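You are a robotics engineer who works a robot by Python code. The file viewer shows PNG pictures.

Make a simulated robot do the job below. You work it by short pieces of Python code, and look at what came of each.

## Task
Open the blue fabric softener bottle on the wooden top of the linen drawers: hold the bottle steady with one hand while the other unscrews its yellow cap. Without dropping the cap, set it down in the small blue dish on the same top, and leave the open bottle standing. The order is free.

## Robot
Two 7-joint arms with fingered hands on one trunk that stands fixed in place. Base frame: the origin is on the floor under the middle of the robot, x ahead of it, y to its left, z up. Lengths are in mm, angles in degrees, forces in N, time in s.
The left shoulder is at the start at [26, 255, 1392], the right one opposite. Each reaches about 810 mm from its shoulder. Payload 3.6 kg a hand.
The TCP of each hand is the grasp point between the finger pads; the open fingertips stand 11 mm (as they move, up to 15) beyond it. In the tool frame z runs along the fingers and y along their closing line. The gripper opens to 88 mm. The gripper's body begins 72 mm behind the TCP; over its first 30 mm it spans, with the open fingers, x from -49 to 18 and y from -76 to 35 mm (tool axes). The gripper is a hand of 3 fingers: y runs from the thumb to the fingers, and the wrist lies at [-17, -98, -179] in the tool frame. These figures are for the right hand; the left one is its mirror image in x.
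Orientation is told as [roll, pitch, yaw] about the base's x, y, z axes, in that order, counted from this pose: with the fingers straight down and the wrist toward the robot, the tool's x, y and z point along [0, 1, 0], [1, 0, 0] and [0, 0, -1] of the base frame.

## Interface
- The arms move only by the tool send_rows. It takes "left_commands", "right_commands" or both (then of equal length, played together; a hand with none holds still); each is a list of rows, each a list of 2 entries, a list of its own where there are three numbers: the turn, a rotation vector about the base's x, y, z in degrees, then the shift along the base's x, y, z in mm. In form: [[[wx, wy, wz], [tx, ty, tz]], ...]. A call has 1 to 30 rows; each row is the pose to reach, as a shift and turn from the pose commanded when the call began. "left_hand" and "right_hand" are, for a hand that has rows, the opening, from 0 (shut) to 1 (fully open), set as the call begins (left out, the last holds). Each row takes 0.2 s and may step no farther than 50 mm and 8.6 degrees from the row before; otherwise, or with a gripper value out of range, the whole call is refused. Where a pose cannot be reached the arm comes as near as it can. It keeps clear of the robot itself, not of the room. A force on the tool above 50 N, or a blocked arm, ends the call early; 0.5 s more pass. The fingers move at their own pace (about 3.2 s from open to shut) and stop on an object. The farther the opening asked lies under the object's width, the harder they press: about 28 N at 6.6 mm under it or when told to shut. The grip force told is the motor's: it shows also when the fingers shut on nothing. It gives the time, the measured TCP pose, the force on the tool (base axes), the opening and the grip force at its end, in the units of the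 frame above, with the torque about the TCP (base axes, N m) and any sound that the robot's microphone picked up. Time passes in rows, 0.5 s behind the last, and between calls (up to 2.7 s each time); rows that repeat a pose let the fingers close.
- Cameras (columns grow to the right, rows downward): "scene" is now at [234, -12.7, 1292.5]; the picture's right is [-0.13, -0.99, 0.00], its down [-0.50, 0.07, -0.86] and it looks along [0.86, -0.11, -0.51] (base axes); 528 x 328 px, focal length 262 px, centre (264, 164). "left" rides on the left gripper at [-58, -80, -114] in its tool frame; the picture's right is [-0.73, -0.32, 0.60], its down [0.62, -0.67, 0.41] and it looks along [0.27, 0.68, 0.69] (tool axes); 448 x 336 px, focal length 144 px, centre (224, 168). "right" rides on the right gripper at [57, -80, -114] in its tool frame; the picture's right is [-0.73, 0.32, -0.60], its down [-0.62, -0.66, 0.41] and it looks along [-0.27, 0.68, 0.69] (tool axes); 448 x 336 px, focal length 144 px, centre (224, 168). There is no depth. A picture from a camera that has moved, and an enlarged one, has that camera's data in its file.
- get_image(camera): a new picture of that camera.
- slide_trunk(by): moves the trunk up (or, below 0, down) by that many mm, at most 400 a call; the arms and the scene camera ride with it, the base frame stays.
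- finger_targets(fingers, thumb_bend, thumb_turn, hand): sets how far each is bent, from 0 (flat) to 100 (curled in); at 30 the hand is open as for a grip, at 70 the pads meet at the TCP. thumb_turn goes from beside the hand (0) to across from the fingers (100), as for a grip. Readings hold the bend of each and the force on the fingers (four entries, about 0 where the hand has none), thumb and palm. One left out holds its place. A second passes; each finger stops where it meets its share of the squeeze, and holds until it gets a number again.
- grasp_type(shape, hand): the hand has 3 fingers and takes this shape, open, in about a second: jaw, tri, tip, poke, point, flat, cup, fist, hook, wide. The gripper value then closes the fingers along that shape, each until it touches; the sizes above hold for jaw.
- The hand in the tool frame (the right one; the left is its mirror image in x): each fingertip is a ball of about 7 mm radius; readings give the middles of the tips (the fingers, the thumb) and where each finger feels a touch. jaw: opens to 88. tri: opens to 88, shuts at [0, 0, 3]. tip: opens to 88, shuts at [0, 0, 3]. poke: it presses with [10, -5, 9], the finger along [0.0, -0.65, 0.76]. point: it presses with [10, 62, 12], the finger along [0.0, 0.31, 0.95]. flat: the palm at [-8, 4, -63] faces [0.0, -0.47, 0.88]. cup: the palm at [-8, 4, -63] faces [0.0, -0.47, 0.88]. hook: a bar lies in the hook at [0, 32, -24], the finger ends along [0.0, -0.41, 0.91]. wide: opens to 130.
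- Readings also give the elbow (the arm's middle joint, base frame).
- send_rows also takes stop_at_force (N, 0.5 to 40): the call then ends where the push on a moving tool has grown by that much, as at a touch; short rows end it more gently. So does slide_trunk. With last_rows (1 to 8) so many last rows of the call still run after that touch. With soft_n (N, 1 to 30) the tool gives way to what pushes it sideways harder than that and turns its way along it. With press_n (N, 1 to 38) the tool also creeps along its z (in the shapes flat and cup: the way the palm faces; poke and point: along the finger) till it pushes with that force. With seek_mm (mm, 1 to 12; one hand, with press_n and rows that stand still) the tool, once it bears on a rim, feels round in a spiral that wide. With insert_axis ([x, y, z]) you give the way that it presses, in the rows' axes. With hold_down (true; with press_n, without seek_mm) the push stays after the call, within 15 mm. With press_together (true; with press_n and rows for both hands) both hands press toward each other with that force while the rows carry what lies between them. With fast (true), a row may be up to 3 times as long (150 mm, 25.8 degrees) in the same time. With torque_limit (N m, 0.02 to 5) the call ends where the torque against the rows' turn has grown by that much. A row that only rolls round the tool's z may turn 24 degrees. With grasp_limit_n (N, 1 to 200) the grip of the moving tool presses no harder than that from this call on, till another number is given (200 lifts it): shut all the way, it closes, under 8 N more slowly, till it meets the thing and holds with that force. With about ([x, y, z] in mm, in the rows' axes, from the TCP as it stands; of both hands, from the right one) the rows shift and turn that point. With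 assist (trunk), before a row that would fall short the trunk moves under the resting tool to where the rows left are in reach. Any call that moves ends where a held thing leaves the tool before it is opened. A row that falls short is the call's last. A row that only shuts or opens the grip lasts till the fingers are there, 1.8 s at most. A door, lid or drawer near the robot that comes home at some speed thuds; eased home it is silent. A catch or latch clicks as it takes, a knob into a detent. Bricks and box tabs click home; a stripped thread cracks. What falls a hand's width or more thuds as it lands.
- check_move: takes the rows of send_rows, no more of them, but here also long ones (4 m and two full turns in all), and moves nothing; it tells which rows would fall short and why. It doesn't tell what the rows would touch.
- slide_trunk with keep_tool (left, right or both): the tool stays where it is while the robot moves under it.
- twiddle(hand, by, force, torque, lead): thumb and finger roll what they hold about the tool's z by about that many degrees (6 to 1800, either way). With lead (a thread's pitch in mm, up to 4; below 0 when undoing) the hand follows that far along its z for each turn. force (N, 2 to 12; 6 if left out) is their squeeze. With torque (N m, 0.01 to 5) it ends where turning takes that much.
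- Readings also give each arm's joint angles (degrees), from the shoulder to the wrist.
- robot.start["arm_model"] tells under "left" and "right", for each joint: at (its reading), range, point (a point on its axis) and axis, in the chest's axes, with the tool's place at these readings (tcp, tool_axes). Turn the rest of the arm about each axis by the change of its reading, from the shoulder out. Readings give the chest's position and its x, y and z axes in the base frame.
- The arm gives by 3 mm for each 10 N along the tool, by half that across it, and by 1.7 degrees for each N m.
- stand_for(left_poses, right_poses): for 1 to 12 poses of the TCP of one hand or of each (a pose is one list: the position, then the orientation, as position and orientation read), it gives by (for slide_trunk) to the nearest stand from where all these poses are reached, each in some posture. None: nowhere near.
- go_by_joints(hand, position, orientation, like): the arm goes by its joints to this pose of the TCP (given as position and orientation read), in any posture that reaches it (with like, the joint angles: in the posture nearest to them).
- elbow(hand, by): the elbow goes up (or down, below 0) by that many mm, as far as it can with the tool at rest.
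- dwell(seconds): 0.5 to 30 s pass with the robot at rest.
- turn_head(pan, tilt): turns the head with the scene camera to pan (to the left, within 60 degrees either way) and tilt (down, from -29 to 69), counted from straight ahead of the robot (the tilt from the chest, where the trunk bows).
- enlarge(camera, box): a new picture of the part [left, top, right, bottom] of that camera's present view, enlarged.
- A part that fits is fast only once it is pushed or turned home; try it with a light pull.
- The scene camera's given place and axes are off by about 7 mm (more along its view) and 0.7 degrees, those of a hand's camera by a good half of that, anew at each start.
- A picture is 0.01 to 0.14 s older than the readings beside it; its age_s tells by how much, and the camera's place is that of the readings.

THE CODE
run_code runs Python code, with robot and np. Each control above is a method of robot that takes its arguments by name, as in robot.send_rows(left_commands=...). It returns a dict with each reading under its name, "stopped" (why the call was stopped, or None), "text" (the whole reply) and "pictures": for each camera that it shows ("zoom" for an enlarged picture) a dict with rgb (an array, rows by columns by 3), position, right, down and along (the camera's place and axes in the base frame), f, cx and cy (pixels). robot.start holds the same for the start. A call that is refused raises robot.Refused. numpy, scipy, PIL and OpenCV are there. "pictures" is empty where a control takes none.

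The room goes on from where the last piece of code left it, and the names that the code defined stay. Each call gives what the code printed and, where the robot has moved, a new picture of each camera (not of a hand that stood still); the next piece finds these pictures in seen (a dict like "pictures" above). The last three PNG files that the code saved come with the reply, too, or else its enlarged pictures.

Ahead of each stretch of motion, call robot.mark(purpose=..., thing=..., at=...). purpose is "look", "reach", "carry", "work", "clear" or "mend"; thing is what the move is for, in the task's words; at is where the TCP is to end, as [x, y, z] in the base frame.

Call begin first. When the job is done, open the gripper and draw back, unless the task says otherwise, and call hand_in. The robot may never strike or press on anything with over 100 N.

Request:
begin()

```text
The code runs in /workdir/runs/start0.
time_s: 0.0
left_position: [396.5, 119.9, 1405.0]
left_orientation: [0.0, 0.1, 0.0]
left_wrist_force: [0.3, -0.2, 0.7]
left_moment: [-0.03, 0.01, -0.02]
left_width: 87.6
left_grip_force: 0.0
left_shape: jaw
left_bend: [30.0, 30.0, 97.0]
left_finger forces: [0.1, 0.0, 0.0, 0.0, 0.0, 0.0]
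left_fingertips: [[-9.9, 51.4, 3.2], [10.2, 50.7, 2.6], [-0.3, -51.2, 0.8]]
left_joint angles: [99.0, 30.2, -58.2, 119.9, 74.8, -115.4, 79.2]
left_elbow: [301.5, 389.4, 1446.8]
right_position: [385.6, -151.7, 1379.9]
right_orientation: [0.0, 0.2, 0.0]
right_wrist_force: [-0.3, 0.0, 0.6]
right_moment: [-0.01, -0.06, 0.0]
right_width: 87.6
right_grip_force: 0.1
right_shape: jaw
right_bend: [30.0, 30.0, 97.0]
right_finger forces: [0.1, 0.1, 0.0, 0.0, 0.0, 0.0]
right_fingertips: [[9.5, 50.9, 2.8], [-9.3, 51.1, 3.1], [-0.9, -50.5, 1.0]]
right_joint angles: [93.1, 36.7, -55.1, 127.4, 74.0, -115.4, 78.6]
right_elbow: [290.3, -423.0, 1420.0]
trunk travel left (down, up): [-534.0, 223.0]
chest position: [9.1, -0.0, 1391.6]
chest axes: [[0.9998, 0.0, -0.0181], [0.0, 1.0, 0.0001], [0.0181, -0.0001, 0.9998]]
head pan, tilt: [-7.4, 30.3]
at 0 s; pictures: scene, right, left
```

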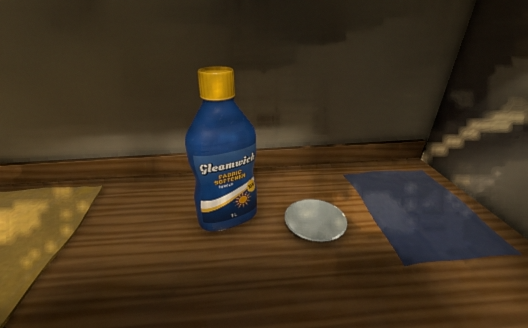

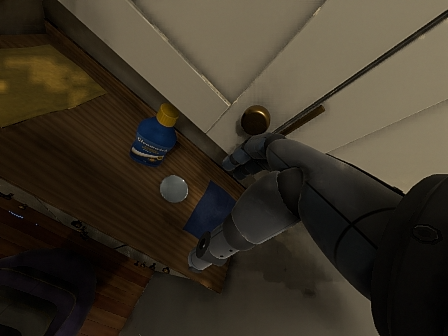

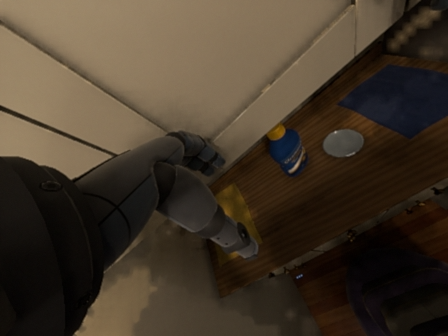

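```python
import json
from PIL import Image
s=robot.start
for k,v in s.items():
    if k=='pictures':
        for c,p in v.items():
            print(c,{a:(b if a!='rgb' else b.shape) for a,b in p.items()})
    elif k!='text': print(k,v)
def save(p,name,sc=2,g=0.7):
    a=(255*(p['rgb']/255.)**g).astype(np.uint8)
    im=Image.fromarray(a); im=im.resize((im.width*sc,im.height*sc),Image.LANCZOS); im.save(name)
for c in ['scene','left','right']:
    save(s['pictures'][c],c+'0.png',3)
```

```text
stopped None
time_s 0.0
left_position [396.5, 119.9, 1405.0]
left_orientation [0.0, 0.1, 0.0]
left_wrist_force [0.3, -0.2, 0.7]
left_moment [-0.03, 0.01, -0.02]
left_width 87.6
left_grip_force 0.0
left_shape jaw
left_bend [30.0, 30.0, 97.0]
left_finger forces [0.1, 0.0, 0.0, 0.0, 0.0, 0.0]
left_fingertips [[-9.9, 51.4, 3.2], [10.2, 50.7, 2.6], [-0.3, -51.2, 0.8]]
left_joint angles [99.0, 30.2, -58.2, 119.9, 74.8, -115.4, 79.2]
left_elbow [301.5, 389.4, 1446.8]
right_position [385.6, -151.7, 1379.9]
right_orientation [0.0, 0.2, 0.0]
right_wrist_force [-0.3, 0.0, 0.6]
right_moment [-0.01, -0.06, 0.0]
right_width 87.6
right_grip_force 0.1
right_shape jaw
right_bend [30.0, 30.0, 97.0]
right_finger forces [0.1, 0.1, 0.0, 0.0, 0.0, 0.0]
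right_fingertips [[9.5, 50.9, 2.8], [-9.3, 51.1, 3.1], [-0.9, -50.5, 1.0]]
right_joint angles [93.1, 36.7, -55.1, 127.4, 74.0, -115.4, 78.6]
right_elbow [290.3, -423.0, 1420.0]
trunk travel left (down, up) [-534.0, 223.0]
chest position [9.1, -0.0, 1391.6]
chest axes [[0.9998, 0.0, -0.0181], [0.0, 1.0, 0.0001], [0.0181, -0.0001, 0.9998]]
head pan, tilt [-7.4, 30.3]
scene {'position': array([ 234. ,  -12.7, 1292.5]), 'right': array([-1.287e-01, -9.917e-01,  2.000e-04]), 'down': array([-0.5022,  0.065 , -0.8623]), 'along': array([ 0.8551, -0.1111, -0.5064]), 'f': 262.0, 'cx': 264.0, 'cy': 164.0, 'age_s': 0.025, 'rgb': (328, 528, 3)}
right {'position': array([ 304.4,  -94.7, 1491.8]), 'right': array([ 0.3206, -0.7344,  0.5982]), 'down': array([-0.6649, -0.6243, -0.4102]), 'along': array([ 0.6747, -0.2662, -0.6884]), 'f': 144.3, 'cx': 224.0, 'cy': 168.0, 'age_s': 0.036, 'rgb': (336, 448, 3)}
left {'position': array([ 315.6,   63. , 1520.7]), 'right': array([-0.3202, -0.7346, -0.5982]), 'down': array([-0.6657,  0.6239, -0.4096]), 'along': array([ 0.674 ,  0.2671, -0.6887]), 'f': 144.3, 'cx': 224.0, 'cy': 168.0, 'age_s': 0.038, 'rgb': (336, 448, 3)}
arm_model {'left': {'at': [98.99, 30.22, -58.19, 119.86, 74.84, -115.4, 79.22], 'range': [[-66.0, 170.0], [-23.0, 147.0], [-147.0, 147.0], [2.0, 144.0], [-164.0, 164.0], [-115.0, 115.0], [-172.0, 172.0]], 'point': [[16.3, 186.8, 0.8], [16.3, 254.8, 0.8], [96.1, 301.9, 13.6], [292.3, 390.4, 60.7], [306.7, 310.7, 113.5], [281.0, 136.9, 200.1], [315.0, 137.0, 156.8]], 'axis': [[0.0, -1.0, 0.0001], [-0.1589, 0.0001, 0.9873], [-0.8531, -0.5034, -0.1373], [0.397, -0.4556, -0.7967], [0.1311, 0.8873, -0.4421], [-0.7729, -0.1878, -0.6061], [-0.617, -0.0002, 0.787]], 'slides': [False, False, False, False, False, False, False], 'tcp': [382.3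, 120.2, 23.1], 'tool_axes': [[-0.0007, 1.0, -0.0003], [0.9998, 0.0007, 0.0192], [0.0192, -0.0003, -0.9998]]}, 'right': {'at': [93.13, 36.68, -55.11, 127.44, 74.02, -115.4, 78.59], 'range': [[-66.0, 170.0], [-23.0, 147.0], [-147.0, 147.0], [2.0, 144.0], [-164.0, 164.0], [-115.0, 115.0], [-172.0, 172.0]], 'point': [[16.3, -186.4, 0.8], [16.3, -254.4, 0.8], [91.2, -310.4, 5.1], [279.4, -421.6, 32.7], [294.5, -342.2, 85.6], [270.2, -168.8, 173.3], [304.1, -168.8, 130.0]], 'axis': [[0.0, -1.0, 0.0001], [0.0573, -0.0001, -0.9984], [0.8006, -0.5974, 0.046], [-0.3882, -0.4586, 0.7994], [-0.1244, 0.8855, 0.4477], [0.771, -0.1977, 0.6053], [0.6175, 0.0, -0.7865]], 'slides': [False, False, False, False, False, False, False], 'tcp': [371.5, -152.0, -3.7], 'tool_axes': [[0.0, 1.0, 0.0], [0.9998, 0.0, 0.0198], [0.0198, 0.0, -0.9998]]}}
at 0 s; pictures: scene0.png, left0.png, right0.png
```

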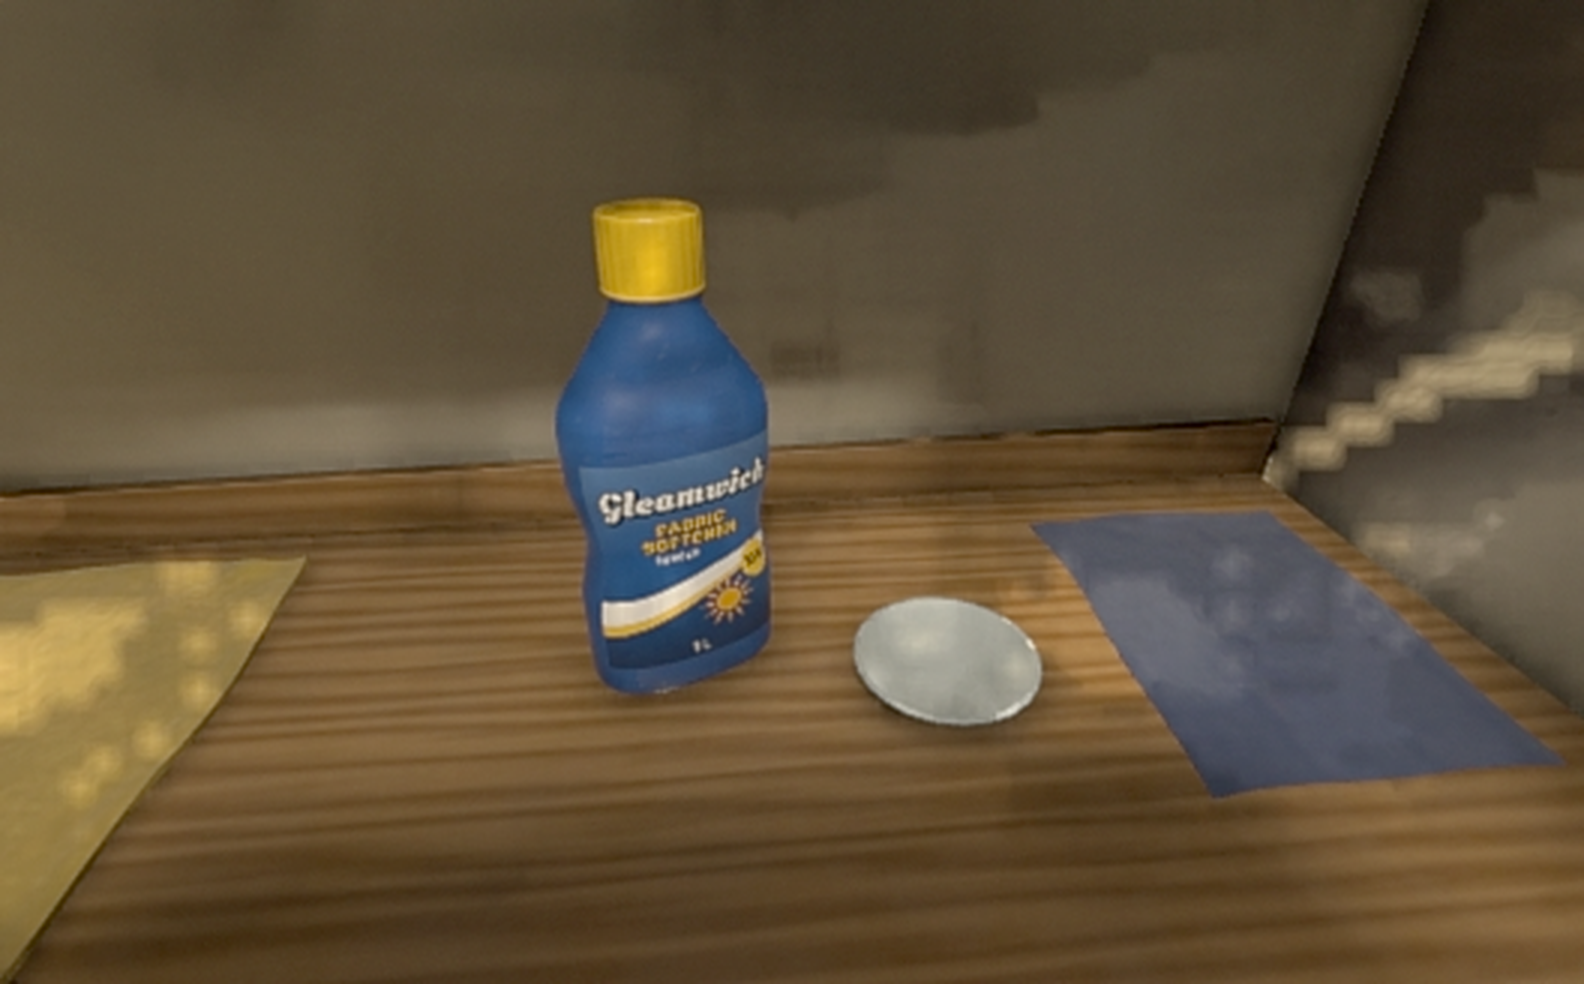

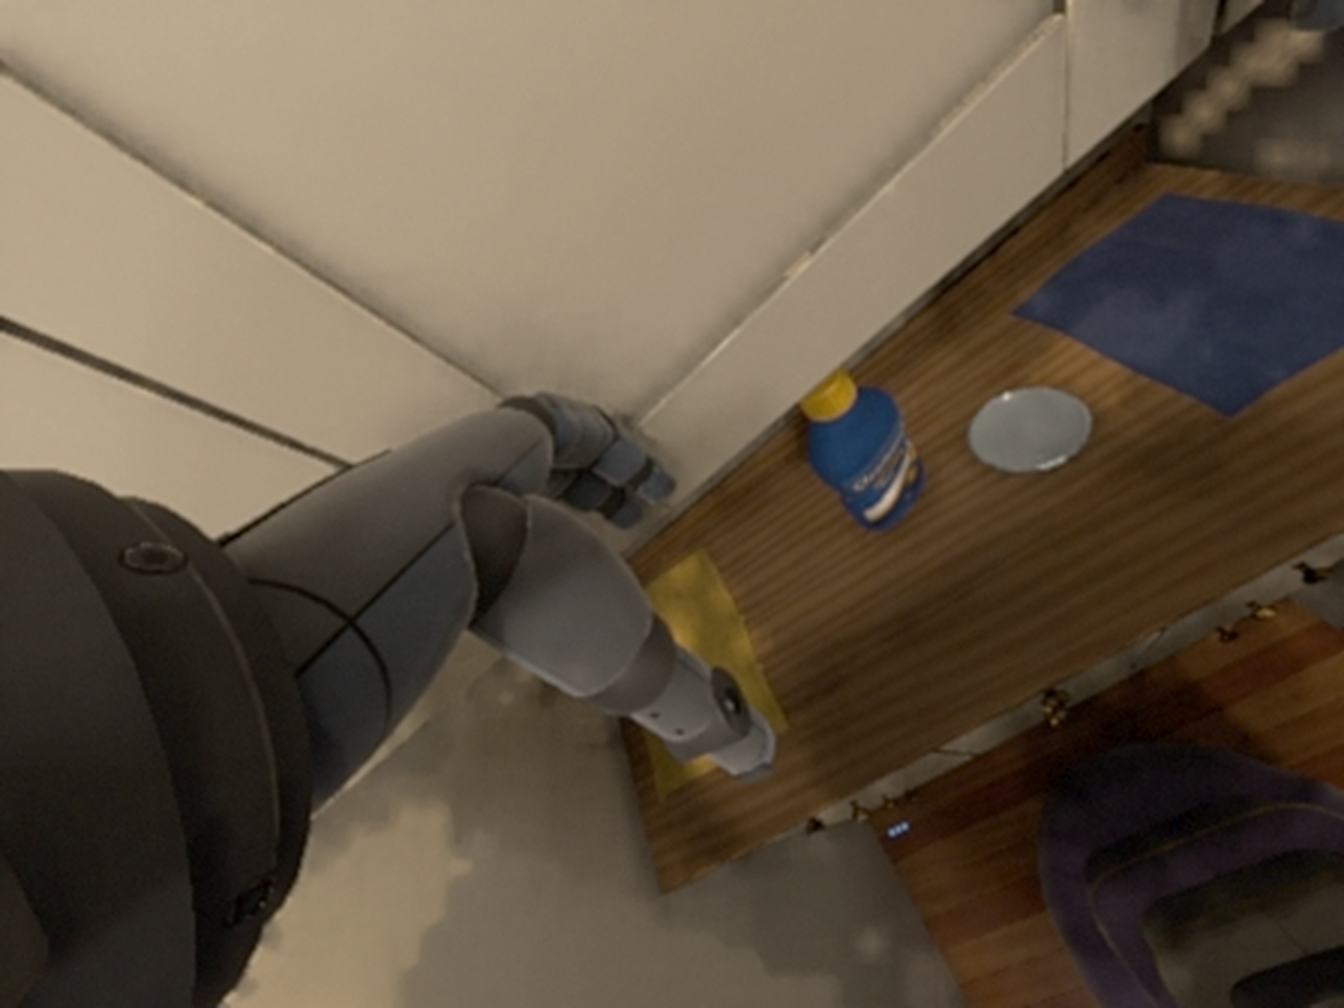

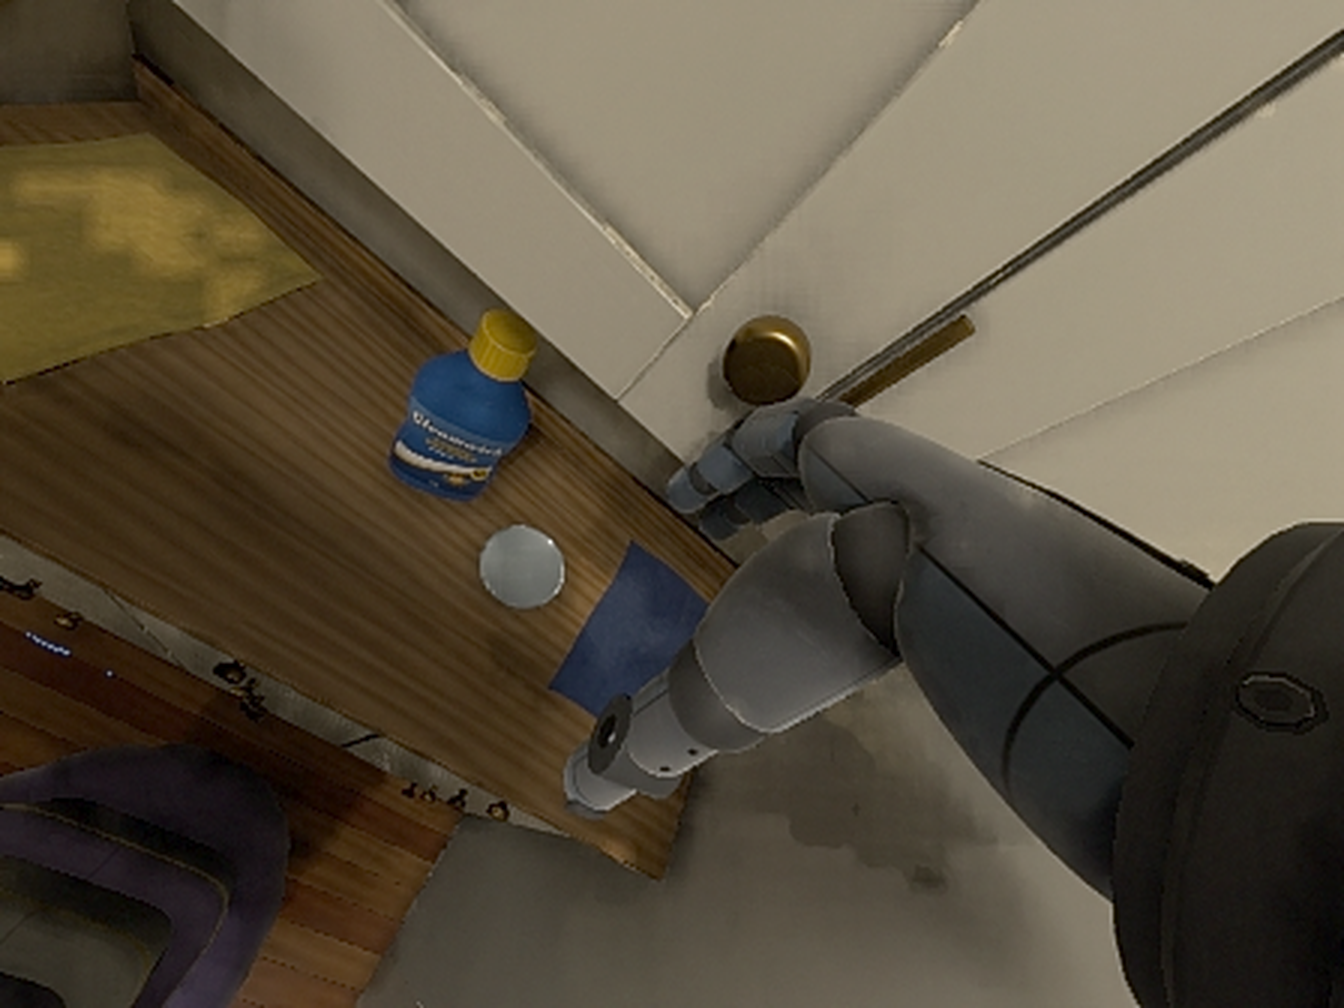

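```python
P0=s['pictures']
Z={}
Z['s']=robot.enlarge(camera='scene',box=[150,55,370,255])['pictures']['zoom']
Z['l']=robot.enlarge(camera='left',box=[250,95,380,192])['pictures']['zoom']
Z['r']=robot.enlarge(camera='right',box=[110,90,240,215])['pictures']['zoom']
for k,p in Z.items():
    print(k,{a:(b if a!='rgb' else b.shape) for a,b in p.items()})
    save(p,'z'+k+'.png',1)
```

```text
s {'position': array([ 234. ,  -12.7, 1292.5]), 'right': array([-1.287e-01, -9.917e-01,  2.000e-04]), 'down': array([-0.5022,  0.065 , -0.8623]), 'along': array([ 0.8551, -0.1111, -0.5064]), 'f': 429.6, 'cx': 270.6, 'cy': 178.8, 'age_s': 0.025, 'rgb': (328, 528, 3)}
l {'position': array([ 315.6,   63. , 1520.7]), 'right': array([-0.3202, -0.7346, -0.5982]), 'down': array([-0.6657,  0.6239, -0.4096]), 'along': array([ 0.674 ,  0.2671, -0.6887]), 'f': 497.2, 'cx': -89.6, 'cy': 252.4, 'age_s': 0.038, 'rgb': (336, 448, 3)}
r {'position': array([ 304.4,  -94.7, 1491.8]), 'right': array([ 0.3206, -0.7344,  0.5982]), 'down': array([-0.6649, -0.6243, -0.4102]), 'along': array([ 0.6747, -0.2662, -0.6884]), 'f': 387.8, 'cx': 355.7, 'cy': 209.7, 'age_s': 0.036, 'rgb': (336, 448, 3)}
at 0 s; pictures: zs.png, zl.png, zr.png
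```

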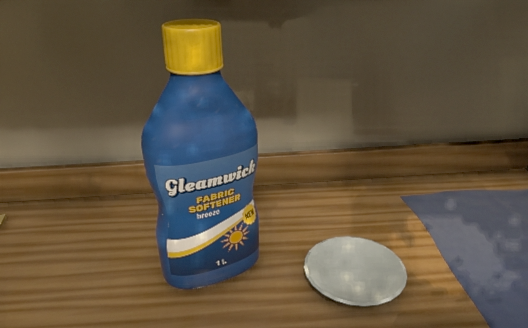

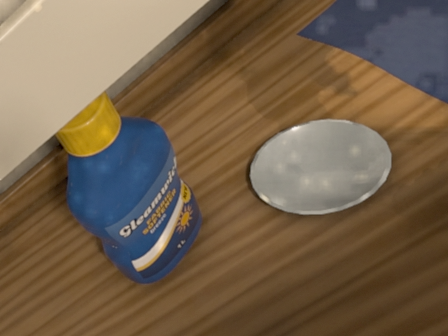

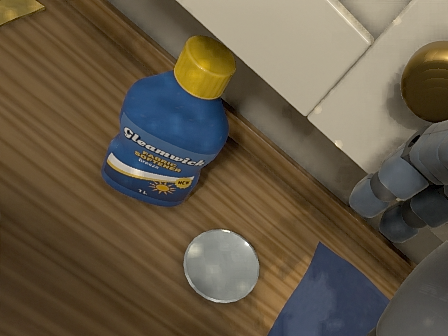

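```python
np.set_printoptions(precision=1,suppress=True)
def ray(p,u,v):
    d=np.array(p['along'])+np.array(p['right'])*(u-p['cx'])/p['f']+np.array(p['down'])*(v-p['cy'])/p['f']
    return np.array(p['position'],float),d/np.linalg.norm(d)
def tri(*obs):
    A=np.zeros((3,3));b=np.zeros(3);R=[]
    for p,u,v in obs:
        o,d=ray(p,u,v);M=np.eye(3)-np.outer(d,d);A+=M;b+=M@o;R.append((o,M))
    x=np.linalg.solve(A,b)
    return x,np.array([np.linalg.norm(M@(x-o)) for o,M in R])
def proj(p,X):
    d=np.array(X,float)-p['position'];z=d@p['along']
    return np.stack([p['cx']+p['f']*(d@p['right'])/z,p['cy']+p['f']*(d@p['down'])/z],-1)
def hit(p,u,v,val,ax=2):
    o,d=ray(p,u,v);return o+d*(val-o[ax])/d[ax]
S,L,R=P0['scene'],P0['left'],P0['right']
print('dish',tri((Z['s'],355.5,270),(Z['l'],320,166),(Z['r'],221.5,265.5)))
print('sun',tri((Z['s'],236,237),(Z['l'],185,219),(Z['r'],163,187)))
print('1L',tri((Z['s'],221,263),(Z['l'],181,244),(Z['r'],143,192)))
print('blue cloth far-left',tri((Z['s'],402,196),(Z['l'],298,35),(Z['r'],320,241)))
print('blue cloth near-left',tri((S,1216/3,797/3),(L,1231/3,417/3),(R,549/3,688/3)))
print('yellow cloth far-right',tri((S,306/3,558/3),(L,704/3,551/3),(R,320/3,279/3)))
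print('cap top',tri((Z['s'],191,24),(Z['r'],209,55)))
print('back right corner',tri((S,1262/3,476/3),(L,1146/3,162/3)))
print('back right corner top',tri((S,1280/3,422/3),(L,1148/3,115/3)))
```

```text
dish (array([ 564.1, -149.9,  978.6]), array([3.4, 8.2, 7.2]))
sun (array([ 583.7,  -26. , 1018.8]), array([3.5, 5.7, 6. ]))
1L (array([576.6,  -9.6, 992.3]), array([4.1, 6.6, 6.7]))
blue cloth far-left (array([ 715.7, -264.1,  964. ]), array([1.9, 6.4, 7.5]))
blue cloth near-left (array([ 468.5, -262.1,  958.4]), array([2.5, 8. , 8.3]))
yellow cloth far-right (array([712.4, 257.1, 981.4]), array([2.3, 3.4, 4.3]))
cap top (array([ 597.1,    1.3, 1224.4]), array([3., 3.]))
back right corner (array([ 795.1, -516.6,  944.9]), array([1.5, 1.5]))
back right corner top (array([ 817.4, -535.7,  987.2]), array([1.4, 1.4]))
at 0 s; pictures: none, as the robot has not moved
```

```python
print('cab joint bottom',tri((L,1067/3,170/3),(R,618/3,400/3)))
print('cab joint top',tri((L,1063/3,14/3),(R,692/3,315/3)))
for xx in [470,480,490]:
    print(xx,[hit(p,u/3,v/3,xx,0) for p,u,v in [(L,630,555),(L,1210,50),(R,175,0),(R,690,465),(R,767,358),(R,970,325)]])
for zz in [965]:
    print([hit(p,u/3,v/3,zz) for p,u,v in [(L,662,893),(L,1344,533),(R,0,533),(R,663,880),(R,137,100),(L,620,735),(S,1262,476),(S,1584,715),(S,0,555)]])
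print(robot.enlarge.__doc__)
for n,b in [('a',[185,58,250,108]),('b',[180,160,270,240]),('c',[275,190,360,250])]:
    Z[n]=robot.enlarge(camera='scene',box=b)['pictures']['zoom']; save(Z[n],'z'+n+'.png',2)
    print(n,Z[n]['f'],Z[n]['cx'],Z[n]['cy'])
```

```text
cab joint bottom (array([ 479.8, -100.5, 1348.5]), array([2.7, 2.7]))
cab joint top (array([ 483.4, -100. , 1405.7]), array([1.8, 1.8]))
470 [array([ 470. ,  164.5, 1353.4]), array([ 470. , -143.1, 1361.8]), array([ 470. ,  105.1, 1354.3]), array([ 470. , -147.9, 1353.1]), array([ 470. , -131.7, 1420.3]), array([ 470. , -167.4, 1476.7])]
480 [array([ 480. ,  171.1, 1342.6]), array([ 480. , -156.4, 1351.5]), array([ 480. ,  117.1, 1346. ]), array([ 480. , -151.2, 1344.7]), array([ 480. , -134. , 1415.9]), array([ 480. , -171.8, 1475.7])]
490 [array([ 490. ,  177.6, 1331.8]), array([ 490. , -169.8, 1341.2]), array([ 490. ,  129.2, 1337.6]), array([ 490. , -154.4, 1336.3]), array([ 490. , -136.2, 1411.6]), array([ 490. , -176.2, 1474.8])]
[array([359.9, 513.1, 965. ]), array([ 360.3, -217.9,  965. ]), array([346.8, 171.8, 965. ]), array([ 349.5, -490. ,  965. ]), array([757.7, 522.4, 965. ]), array([553.2, 520.8, 965. ]), array([ 762.3, -485.4,  965. ]), array([ 488.3, -489. ,  965. ]), array([771.3, 495.5, 965. ])]
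None
a 1718.4 569.0 695.4
b 1074.0 423.9 16.4
c 1432.0 -28.5 -142.1
at 0 s; pictures: za.png, zb.png, zc.png
```

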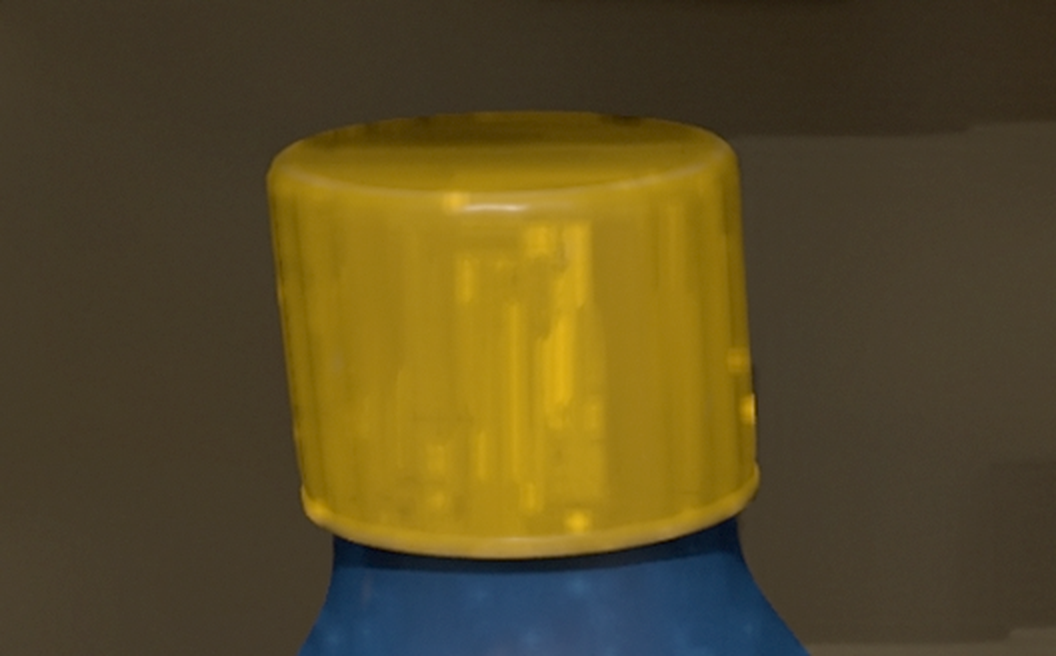

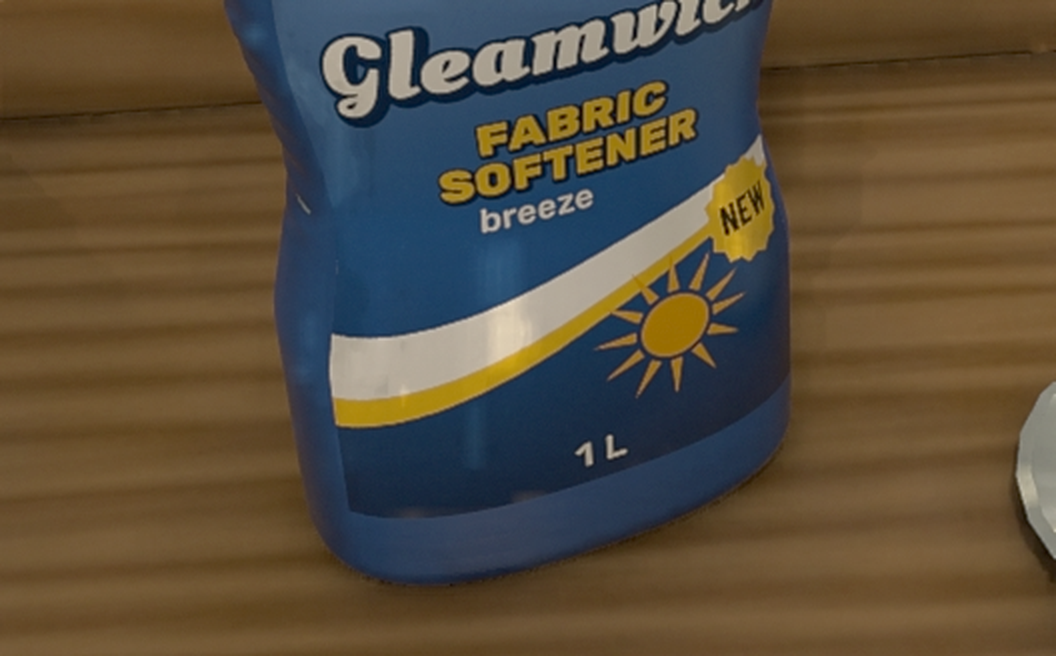

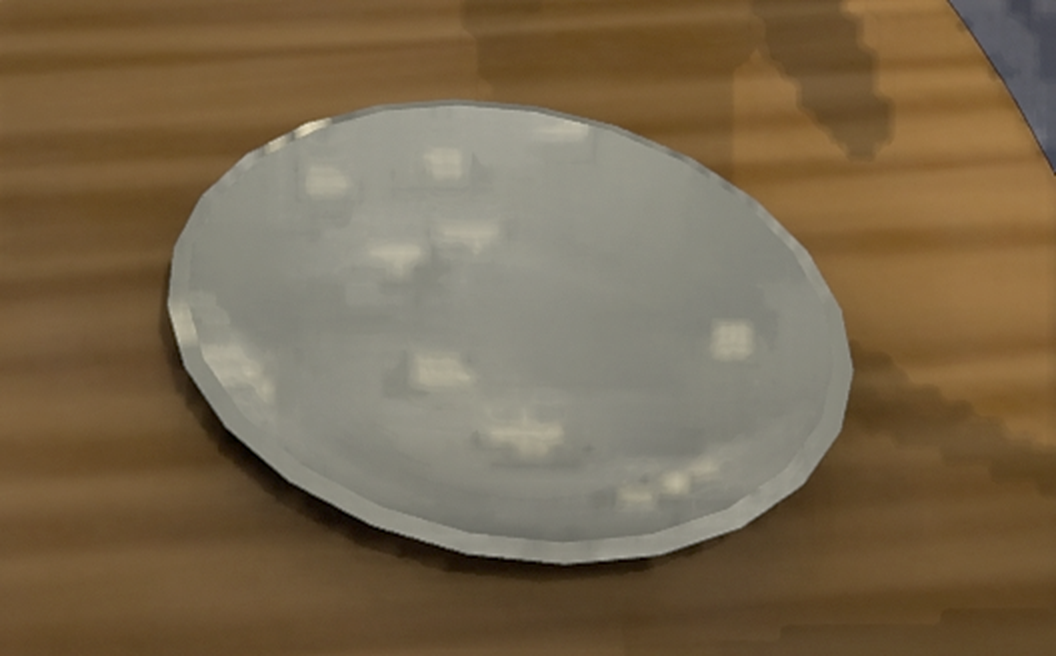

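```python
Z['lb']=robot.enlarge(camera='left',box=[250,120,330,180])['pictures']['zoom']
Z['rb']=robot.enlarge(camera='right',box=[110,100,203,170])['pictures']['zoom']
Z['sb']=robot.enlarge(camera='scene',box=[170,95,280,180])['pictures']['zoom']
for n in ['lb','rb','sb']: save(Z[n],'z'+n+'.png',2)
```

```text
at 0 s; pictures: zlb.png, zrb.png, zsb.png
```

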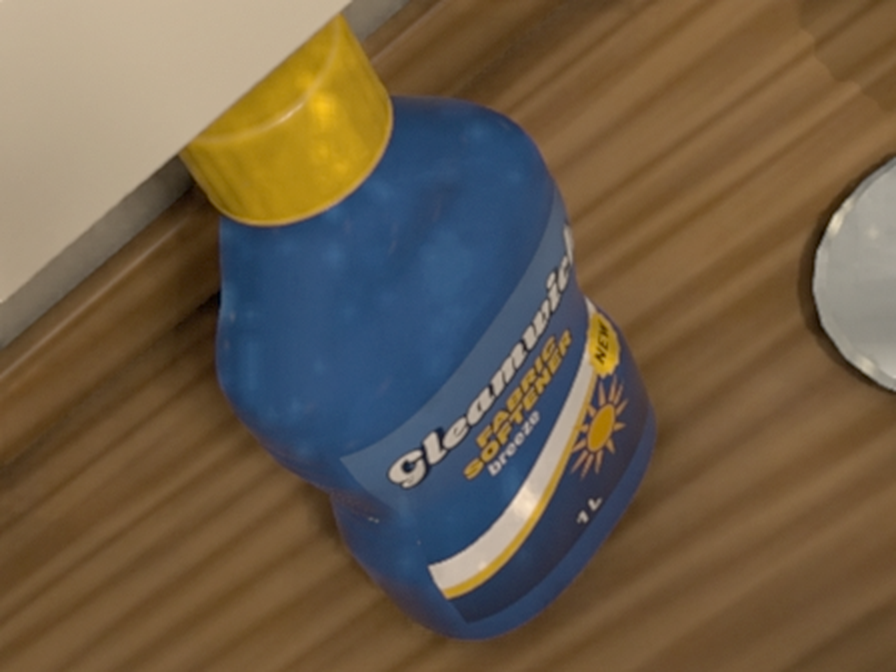

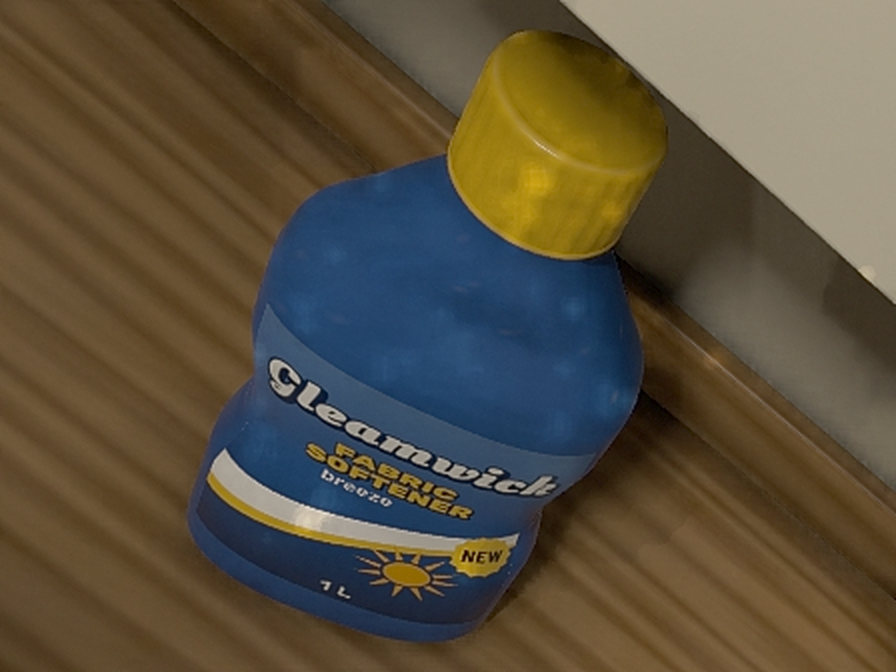

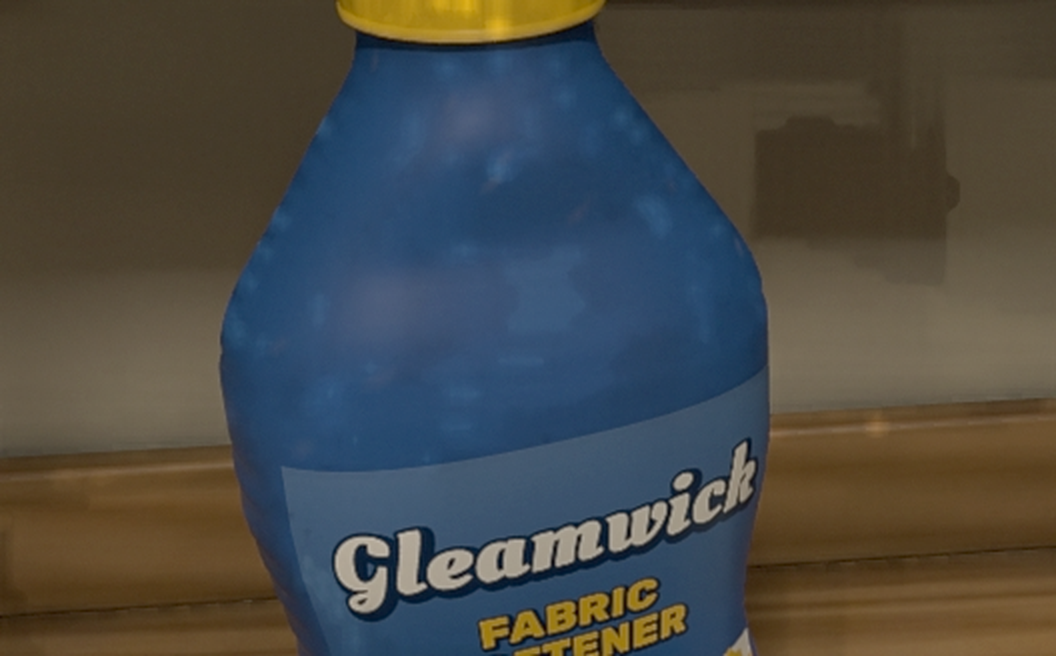

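```python
from scipy.spatial.transform import Rotation as Rot
from scipy.optimize import least_squares
def corr(p,c):
    A=np.array([p['right'],p['down'],p['along']]).T
    A2=A@Rot.from_rotvec(np.radians(c[3:6])).as_matrix()
    q=dict(p);q['position']=np.array(p['position'])+A@c[:3];q['right'],q['down'],q['along']=A2.T
    return q
OBS={
'sun':[('s',Z['b'],675/2,325/2),('l',Z['lb'],601/2,428/2),('r',Z['rb'],406/2,574/2)],
'new':[('s',Z['b'],742/2,208/2),('l',Z['lb'],603/2,344/2),('r',Z['rb'],481/2,556/2)],
'1L':[('s',Z['b'],601/2,450/2),('l',Z['lb'],589/2,511/2),('r',Z['rb'],335/2,590/2)],
'labTL':[('s',Z['sb'],282/2,466/2),('l',Z['lb'],340/2,459/2),('r',Z['rb'],268/2,303/2)],
'stripeT':[('s',Z['b'],331/2,335/2),('l',Z['lb'],428/2,566/2),('r',Z['rb'],223/2,447/2)],
'stripeB':[('s',Z['b'],336/2,427/2),('l',Z['lb'],447/2,599/2),('r',Z['rb'],207/2,484/2)],
'labBL':[('s',Z['b'],350/2,512/2),('l',Z['lb'],467/2,622/2)],
'S':[('s',Z['b'],455/2,187/2),('l',Z['lb'],473/2,469/2),('r',Z['rb'],316/2,452/2)],
'R':[('s',Z['b'],682/2,128/2),('l',Z['lb'],565/2,339/2),('r',Z['rb'],463/2,514/2)],
'idot':[('s',Z['sb'],672/2,482/2),('l',Z['lb'],541/2,295/2),('r',Z['rb'],490/2,466/2)],
'dish':[('s',Z['c'],511/2,332/2),('l',Z['l'],320,166),('r',Z['r'],221.5,265.5)],
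't1':[('s',Z['s'],402,196),('l',Z['l'],298,35),('r',Z['r'],320,241)],
't2':[('s',S,1216/3,797/3),('l',L,1231/3,417/3),('r',R,549/3,688/3)],
't3':[('s',S,306/3,558/3),('l',L,704/3,551/3),('r',R,320/3,279/3)],
't4':[('s',S,1262/3,476/3),('l',L,1146/3,162/3)],
't5':[('s',S,1268/3,511/3),('l',L,1168/3,193/3)],
'cb':[('l',L,1067/3,170/3),('r',R,618/3,400/3)],
'ct':[('l',L,1063/3,14/3),('r',R,692/3,315/3)],
}
# rim points of cap's lower edge
CIRC={'capB':[('s',Z['a'],u/2,v/2) for u,v in [(305,510),(340,537),(420,554),(520,559),(620,550),(700,530),(752,497)]]+
 [('l',Z['lb'],u/2,v/2) for u,v in [(222,213),(262,226),(310,216),(355,190),(385,150),(393,115)]]+
 [('r',Z['rb'],u/2,v/2) for u,v in [(447,165),(460,197),(490,229),(530,252),(575,260),(608,251)]]}
def bundle(OBS,CIRC,verbose=True):
    names=list(OBS)
    X0=np.array([tri(*[(p,u,v) for c,p,u,v in OBS[n]])[0] for n in names])
    x0=np.r_[np.zeros(18),962,600,0,1183,26,X0.ravel()]
    ci={'s':0,'l':6,'r':12}
    def res(x):
        r=[];X=x[23:].reshape(-1,3)
        for n,Xi in zip(names,X):
            for c,p,u,v in OBS[n]:
                sg=0.6 if p['f']<300 else 1.0
                if n=='dish': sg=6
                r+=list((proj(corr(p,x[ci[c]:ci[c]+6]),Xi)-[u,v])/sg)
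            if n[0]=='t': r.append((Xi[2]-x[18]-(0 if n=='t4' else 1))/1.0)
        for c,p,u,v in CIRC['capB']:
            q=corr(p,x[ci[c]:ci[c]+6]);h=hit(q,u,v,x[21]);d=ray(q,u,v)[1]
            e=h[:2]-x[19:21];n=e/np.linalg.norm(e)
            k=np.sqrt(1+(n@d[:2]/d[2])**2)
            r.append((np.linalg.norm(e)-x[22])/k/0.4)
        r+=list(x[0:6]/[4,4,6,.45,.45,.45])+list(x[6:12]/[2.3,2.3,3.5,.25,.25,.25])+list(x[12:18]/[2.3,2.3,3.5,.25,.25,.25])
        return np.array(r)
    o=least_squares(res,x0,loss='soft_l1',f_scale=2)
    x=o.x;sd=np.sqrt(np.diag(np.linalg.inv(o.jac.T@o.jac)))
    C={c:x[i:i+6] for c,i in ci.items()};PT=dict(zip(names,x[23:].reshape(-1,3)))
    if verbose:
        print('rms',np.sqrt(np.mean(o.fun**2)),'max',abs(o.fun).max())
        for c in C: print(c,C[c].round(2).tolist())
        print('table',x[18],sd[18],'cap',x[19:23],sd[19:23])
        for n in names: print(n,PT[n])
    return C,PT,x
C,PT,xb=bundle(OBS,CIRC)
sa=corr(Z['a'],C['s']);sb=corr(Z['b'],C['s'])
print('cap top',hit(sa,503/2,152/2,xb[19],0))
print('base',[hit(sb,u/2,v/2,xb[18]+2) for u,v in [(340,562),(400,584),(470,581),(560,560),(660,522),(740,484),(780,452)]])
sc=corr(Z['c'],C['s'])
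print('dish',[hit(sc,u/2,v/2,PT['dish'][2]) for u,v in [(168,300),(450,100),(853,370),(570,564)]])
```

```text
rms 0.6112903528615671 max 3.554653262188367
s [5.04, 2.12, 3.77, -0.2, 0.09, -0.37]
l [0.77, 0.63, -4.99, -0.29, 0.04, 0.41]
r [-0.69, -3.33, 1.17, 0.11, 0.52, -0.08]
table 958.3506881875834 10.5226182201729 cap [ 612.4   -0.7 1182.2   24.7] [6.  2.2 5.6 0.5]
sun [ 587.   -28.8 1011.5]
new [ 599.6  -44.2 1030.7]
1L [579.3 -12.1 986.1]
labTL [ 576.6   40.2 1106.5]
stripeT [ 577.8   38.9 1022.6]
stripeB [ 576.1   40.  1000.4]
labBL [576.8  39.8 977.1]
S [ 577.4   11.8 1055.8]
R [ 593.8  -32.6 1055.2]
idot [ 590.8  -32.5 1090.4]
dish [ 567.6 -155.   968.7]
t1 [ 718.1 -268.2  959.3]
t2 [ 466.8 -263.3  959.2]
t3 [732.8 265.9 959.6]
t4 [ 770.7 -498.7  958.2]
t5 [ 713.5 -464.1  959.4]
cb [ 473.1  -98.6 1354.6]
ct [ 475.5  -97.9 1410.5]
cap top [ 612.4   -0.4 1217.4]
base [array([580. ,  44. , 960.4]), array([572. ,  31.1, 960.4]), array([571.1,  16.7, 960.4]), array([575. ,  -2.1, 960.4]), array([583.9, -23.7, 960.4]), array([593.7, -41.9, 960.4]), array([603.1, -51.8, 960.4])]
dish [array([ 581.5, -101.4,  968.7]), array([ 626.9, -161.7,  968.7]), array([ 552.5, -206.3,  968.7]), array([ 518.9, -148.9,  968.7])]
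at 0 s; pictures: none, as the robot has not moved
```

```python
R0=np.array([[0,1,0],[1,0,0],[0,0,-1.]]).T
def ori2R(o): return Rot.from_euler('xyz',o,degrees=True).as_matrix()@R0
def R2ori(M): return Rot.from_matrix(M@R0.T).as_euler('xyz',degrees=True)
def side(psi,phi):
    a,b=np.radians([psi,phi])
    z=np.array([np.cos(a)*np.cos(b),np.sin(a)*np.cos(b),-np.sin(b)])
    return z
def RR(psi,phi):  # right hand: heading psi, tilted down by phi
    z=side(psi,phi);a=np.radians(psi-90);y=np.array([np.cos(a),np.sin(a),0]);return np.array([np.cross(y,z),y,z]).T
def RL(psi,phi):
    z=side(psi,phi);a=np.radians(psi+90);y=np.array([np.cos(a),np.sin(a),0]);return np.array([np.cross(y,z),y,z]).T
def row(p0,M0,p,M): return [np.degrees(Rot.from_matrix(M@M0.T).as_rotvec()).tolist(),(np.array(p)-p0).tolist()]
cmd={h:(np.array(s[h+'_position']),ori2R(s[h+'_orientation'])) for h in ['left','right']}
B=np.array([610.,-1])
def pose(p,M): return list(map(float,p))+list(map(float,R2ori(M)))
lp=[pose(np.r_[B,1062]-d*side(-70,0),RL(-70,0)) for d in [15,100]]
rp=[pose(np.r_[B,1202],RR(a,22)) for a in [0,30,60,90,110,120]]+[pose([567,-155,990],RR(a,25)) for a in [50]]
print(robot.stand_for(left_poses=lp,right_poses=rp))
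r=robot.check_move(left_commands=[row(*cmd['left'],[420,160,1250],RL(-80,45))]+[row(*cmd['left'],np.r_[B,1062]-d*side(-70,0),RL(-70,0)) for d in [100,15]])
print(r)
r=robot.check_move(right_commands=[row(*cmd['right'],[420,-150,1270],RR(75,50))]+[row(*cmd['right'],np.r_[B,1202],RR(a,22)) for a in [50,30,10,0,-10,-20,30,60,90,100,110,120,130]])
print(r)
```

```text
{'stopped': None, 'text': 'by: -400.0', 'by': -400.0, 'pictures': {}}
{'stopped': None, 'text': 'every row is in reach\nleft fingertips at the last pose, as now bent (base frame): [[652.0, 28.0, 1074.0], [652.0, 28.0, 1054.0], [555.0, -5.0, 1064.0]]', 'every row is in reach': '', 'left fingertips at the last pose, as now bent (base frame)': [[652.0, 28.0, 1074.0], [652.0, 28.0, 1054.0], [555.0, -5.0, 1064.0]], 'pictures': {}}
{'stopped': None, 'text': 'right hand would fall short: row 7, 8, 14 (row 7: joint 2, 7 at its end (1 is at the shoulder); short by 2.0 mm and 10.0 degrees; the last pose is in reach with the trunk moved by -150.0 mm; with assist the robot looks for a place from which the rows are in reach)\nright fingertips at the last pose, as now bent (base frame): [[643.0, 36.0, 1211.0], [647.0, 30.0, 1193.0], [568.0, -33.0, 1203.0]]', 'right hand would fall short': 'row 7, 8, 14 (row 7: joint 2, 7 at its end (1 is at the shoulder); short by 2.0 mm and 10.0 degrees; the last pose is in reach with the trunk moved by -150.0 mm; with assist the robot looks for a place from which the rows are in reach)', 'right fingertips at the last pose, as now bent (base frame)': [[643.0, 36.0, 1211.0], [647.0, 30.0, 1193.0], [568.0, -33.0, 1203.0]], 'pictures': {}}
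at 0 s; pictures: scene
```

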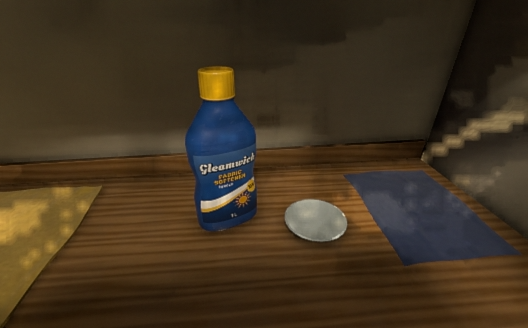

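```python
AM=s['arm_model']
def fk(h,q,cp,ca):
    m=AM[h];Rm=np.eye(3);t=np.zeros(3);pts=[]
    for i in range(7):
        p=np.array(m['point'][i]);a=np.array(m['axis'][i]);a=a/np.linalg.norm(a)
        pts.append(Rm@p+t)
        Ri=Rot.from_rotvec(a*np.radians(q[i]-m['at'][i])).as_matrix()
        t=t+Rm@(p-Ri@p);Rm=Rm@Ri
    A=np.array(ca).T
    return A@(Rm@np.array(m['tcp'])+t)+cp, A@Rm@np.array(m['tool_axes']).T, np.array(pts)@A.T+cp
cp0=np.array(s['chest position']);ca0=s['chest axes']
print(fk('right',s['right_joint angles'],cp0,ca0))
def ik(h,p,M,q0,dz=0,ez=None,w=0.02):
    rg=np.array(AM[h]['range']);cp=cp0+[0,0,dz]
    def f(q):
        a,b,pts=fk(h,q,cp,ca0)
        r=np.r_[a-p,3*np.degrees(Rot.from_matrix(b@M.T).as_rotvec()),w*(q-q0)]
        if ez is not None:r=np.r_[r,0.1*(pts[3][2]-ez)]
        return r
    o=least_squares(f,np.clip(q0,rg[:,0]+.01,rg[:,1]-.01),bounds=(rg[:,0],rg[:,1]))
    return o.x,np.linalg.norm(o.fun[:6]),fk(h,o.x,cp,ca0)[2]
from scipy.spatial.transform import Slerp
def follow(h,way,q,start,dz=0,n=6):
    p0,M0=start
    for p,M in way:
        sl=Slerp([0,1],Rot.from_matrix([M0,M]))
        for t in np.linspace(0,1,n+1)[1:]:
            q,e,pts=ik(h,p0+(np.array(p)-p0)*t,sl(t).as_matrix(),q,dz)
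        print(np.array(p),'q',q,'err %.1f'%e,'elbow',pts[3],'wrist',pts[5])
        p0,M0=np.array(p,float),M
    return q
for dz in [0,-130]:
    print(dz)
    follow('right',[([420,-150,1240],RR(75,50))]+[(np.r_[B,1202],RR(a,22)) for a in [50,10,0,30,60,90,110,120]]+[([567,-155,990],RR(50,25))],np.array(s['right_joint angles']),(cmd['right'][0]+[0,0,dz],cmd['right'][1]),dz)
    follow('left',[([420,160,1200],RL(-80,45))]+[(np.r_[B,1062]-d*side(-70,0),RL(-70,0)) for d in [100,15]],np.array(s['left_joint angles']),(cmd['left'][0]+[0,0,dz],cmd['left'][1]),dz)
for p_ in rp: print(robot.stand_for(right_poses=[p_])['text'])
for p_ in lp: print(robot.stand_for(left_poses=[p_])['text'])
```

```text
(array([ 380.7, -152.2, 1381.1]), array([[ 0.,  1.,  0.],
       [ 1., -0.,  0.],
       [ 0.,  0., -1.]]), array([[  25.4, -186.4, 1392.1],
       [  25.4, -254.4, 1392.1],
       [ 100.4, -310.4, 1395. ],
       [ 289. , -421.7, 1419.1],
       [ 305.2, -342.3, 1471.7],
       [ 282.7, -169. , 1559.9],
       [ 315.8, -169. , 1516. ]]))
0
[ 420 -150 1240] q [ 51.7  57.1 -52.1 138.4  40.8 -70.6 102.4] err 0.0 elbow [ 182.9 -504.  1286.8] wrist [ 292.5 -248.2 1366.3]
[ 610.   -1. 1202.] q [ 46.7  12.5 -55.8  91.4 -10.6 -58.1 132.2] err 0.0 elbow [ 259.  -298.3 1187.9] wrist [ 424.4  -70.  1253.5]
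[ 610.   -1. 1202.] q [ 49.3 -11.3 -56.   68.4 -38.2 -92.3 151.9] err 0.0 elbow [ 261.7 -169.5 1204.6] wrist [ 423.5   65.4 1253.5]
[ 610.   -1. 1202.] q [ 52.9 -18.6 -54.5  55.  -41.2 -97.5 158.3] err 0.0 elbow [ 263.  -132.4 1228.2] wrist [ 437.8   96.8 1253.5]
[ 610.   -1. 1202.] q [ 46.3   1.5 -56.7  85.  -27.  -77.6 142.4] err 0.0 elbow [ 259.5 -238.4 1184.4] wrist [ 412.    -2.4 1253.5]
[ 610.   -1. 1202.] q [ 50.1  18.1 -58.7  91.    0.4 -47.1 127.9] err 0.0 elbow [ 265.8 -327.7 1204.9] wrist [ 439.2 -101.2 1253.5]
[ 610.   -1. 1202.] q [ 69.   26.1 -79.8  74.7  85.  -12.9  61.7] err 0.1 elbow [ 299.  -366.  1287.6] wrist [ 512.1 -173.2 1253.5]
[ 610.   -1. 1202.] q [ 63.6  13.2 -54.7  48.1 116.8 -47.9   4.5] err 0.0 elbow [ 308.  -302.4 1265.4] wrist [ 577.  -196.3 1253.4]
[ 610.   -1. 1202.] q [ 74.1  -1.1 -50.1  11.3 122.6 -68.9 -17.3] err 1.3 elbow [ 329.  -226.1 1319.9] wrist [ 609.5 -199.1 1253.8]
[ 567 -155  990] q [  9.    0.5  -6.7  80.5  12.5 -18.5  62.6] err 0.0 elbow [  98.  -253.8 1087.3] wrist [ 383.3 -221.9 1050.4]
[ 420  160 1200] q [ 44.2  63.7 -54.9 134.6  38.1 -50.6  99.4] err 0.0 elbow [ 147.1  523.8 1287.5] wrist [ 299.6  279.2 1314.7]
[ 575.8   93.  1062. ] q [ 26.7  21.  -44.   68.8  16.3  13.3 106.6] err 0.0 elbow [ 174.1  347.8 1132.6] wrist [ 422.6  227.6 1045.3]
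[ 604.9   13.1 1062. ] q [ 32.7   7.1 -43.5  54.6  14.2  13.9 102.3] err 0.0 elbow [ 207.9  273.2 1138.1] wrist [ 451.7  147.7 1045.3]
-130
[ 420 -150 1240] q [ 70.5  50.6 -41.7 134.5  62.6 -87.4  99.8] err 0.0 elbow [ 232.6 -483.3 1208.5] wrist [ 292.5 -248.2 1366.3]
[ 610.   -1. 1202.] q [ 63.8  14.2 -56.9  97.5   5.5 -71.8 129.7] err 0.0 elbow [ 307.3 -307.  1135.7] wrist [ 424.4  -70.  1253.5]
[ 610.   -1. 1202.] q [  68.9   -8.   -62.    75.3  -18.5 -106.   147.9] err 0.0 elbow [ 313.7 -185.6 1160.4] wrist [ 423.5   65.4 1253.5]
[ 610.   -1. 1202.] q [  71.4  -14.7  -61.7   63.1  -21.3 -110.6  152.5] err 0.0 elbow [ 308.4 -150.4 1176.7] wrist [ 437.8   96.8 1253.5]
[ 610.   -1. 1202.] q [ 65.5   3.9 -60.2  91.2  -9.  -91.6 139.9] err 0.0 elbow [ 314.5 -250.6 1141.2] wrist [ 412.    -2.4 1253.5]
[ 610.   -1. 1202.] q [ 64.6  18.8 -56.6  97.1  15.8 -60.7 123.1] err 0.0 elbow [ 304.4 -331.9 1142.2] wrist [ 439.2 -101.2 1253.5]
[ 610.   -1. 1202.] q [ 71.5  25.  -60.3  81.2  72.7 -34.7  72.1] err 0.0 elbow [ 307.1 -363.1 1178.4] wrist [ 512.2 -173.2 1253.5]
[ 610.   -1. 1202.] q [ 72.   14.8 -48.3  57.2 104.5 -54.   25.2] err 0.0 elbow [ 322.4 -313.3 1181.2] wrist [ 577.  -196.3 1253.4]
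[ 610.   -1. 1202.] q [ 77.8   6.8 -44.7  36.  111.5 -68.2   7.8] err 0.0 elbow [ 334.2 -271.1 1211.6] wrist [ 611.4 -199.1 1253.4]
[ 567 -155  990] q [ 14.9  15.7 -20.5 103.7   0.4 -42.7  94.5] err 0.0 elbow [ 125.4 -329.1  974.7] wrist [ 383.3 -221.8 1050.4]
[ 420  160 1200] q [ 60.2  60.1 -42.4 135.9  61.7 -68.8  95.1] err 0.0 elbow [ 184.9  515.4 1192.6] wrist [ 299.6  279.2 1314.7]
[ 575.8   93.  1062. ] q [ 28.3  26.8 -37.4  93.6  24.  -10.2 103.1] err 0.0 elbow [ 177.7  379.6 1018.4] wrist [ 422.6  227.6 1045.3]
[ 604.9   13.1 1062. ] q [ 32.9  11.9 -37.5  82.4  17.7 -11.8 100.2] err 0.0 elbow [ 208.7  301.7 1012.5] wrist [ 451.7  147.7 1045.3]
by: -400.0
by: 0.0
by: 0.0
by: -100.0
by: -300.0
by: -300.0
by: -100.0
by: -200.0
by: -100.0
at 0 s; pictures: scene
```

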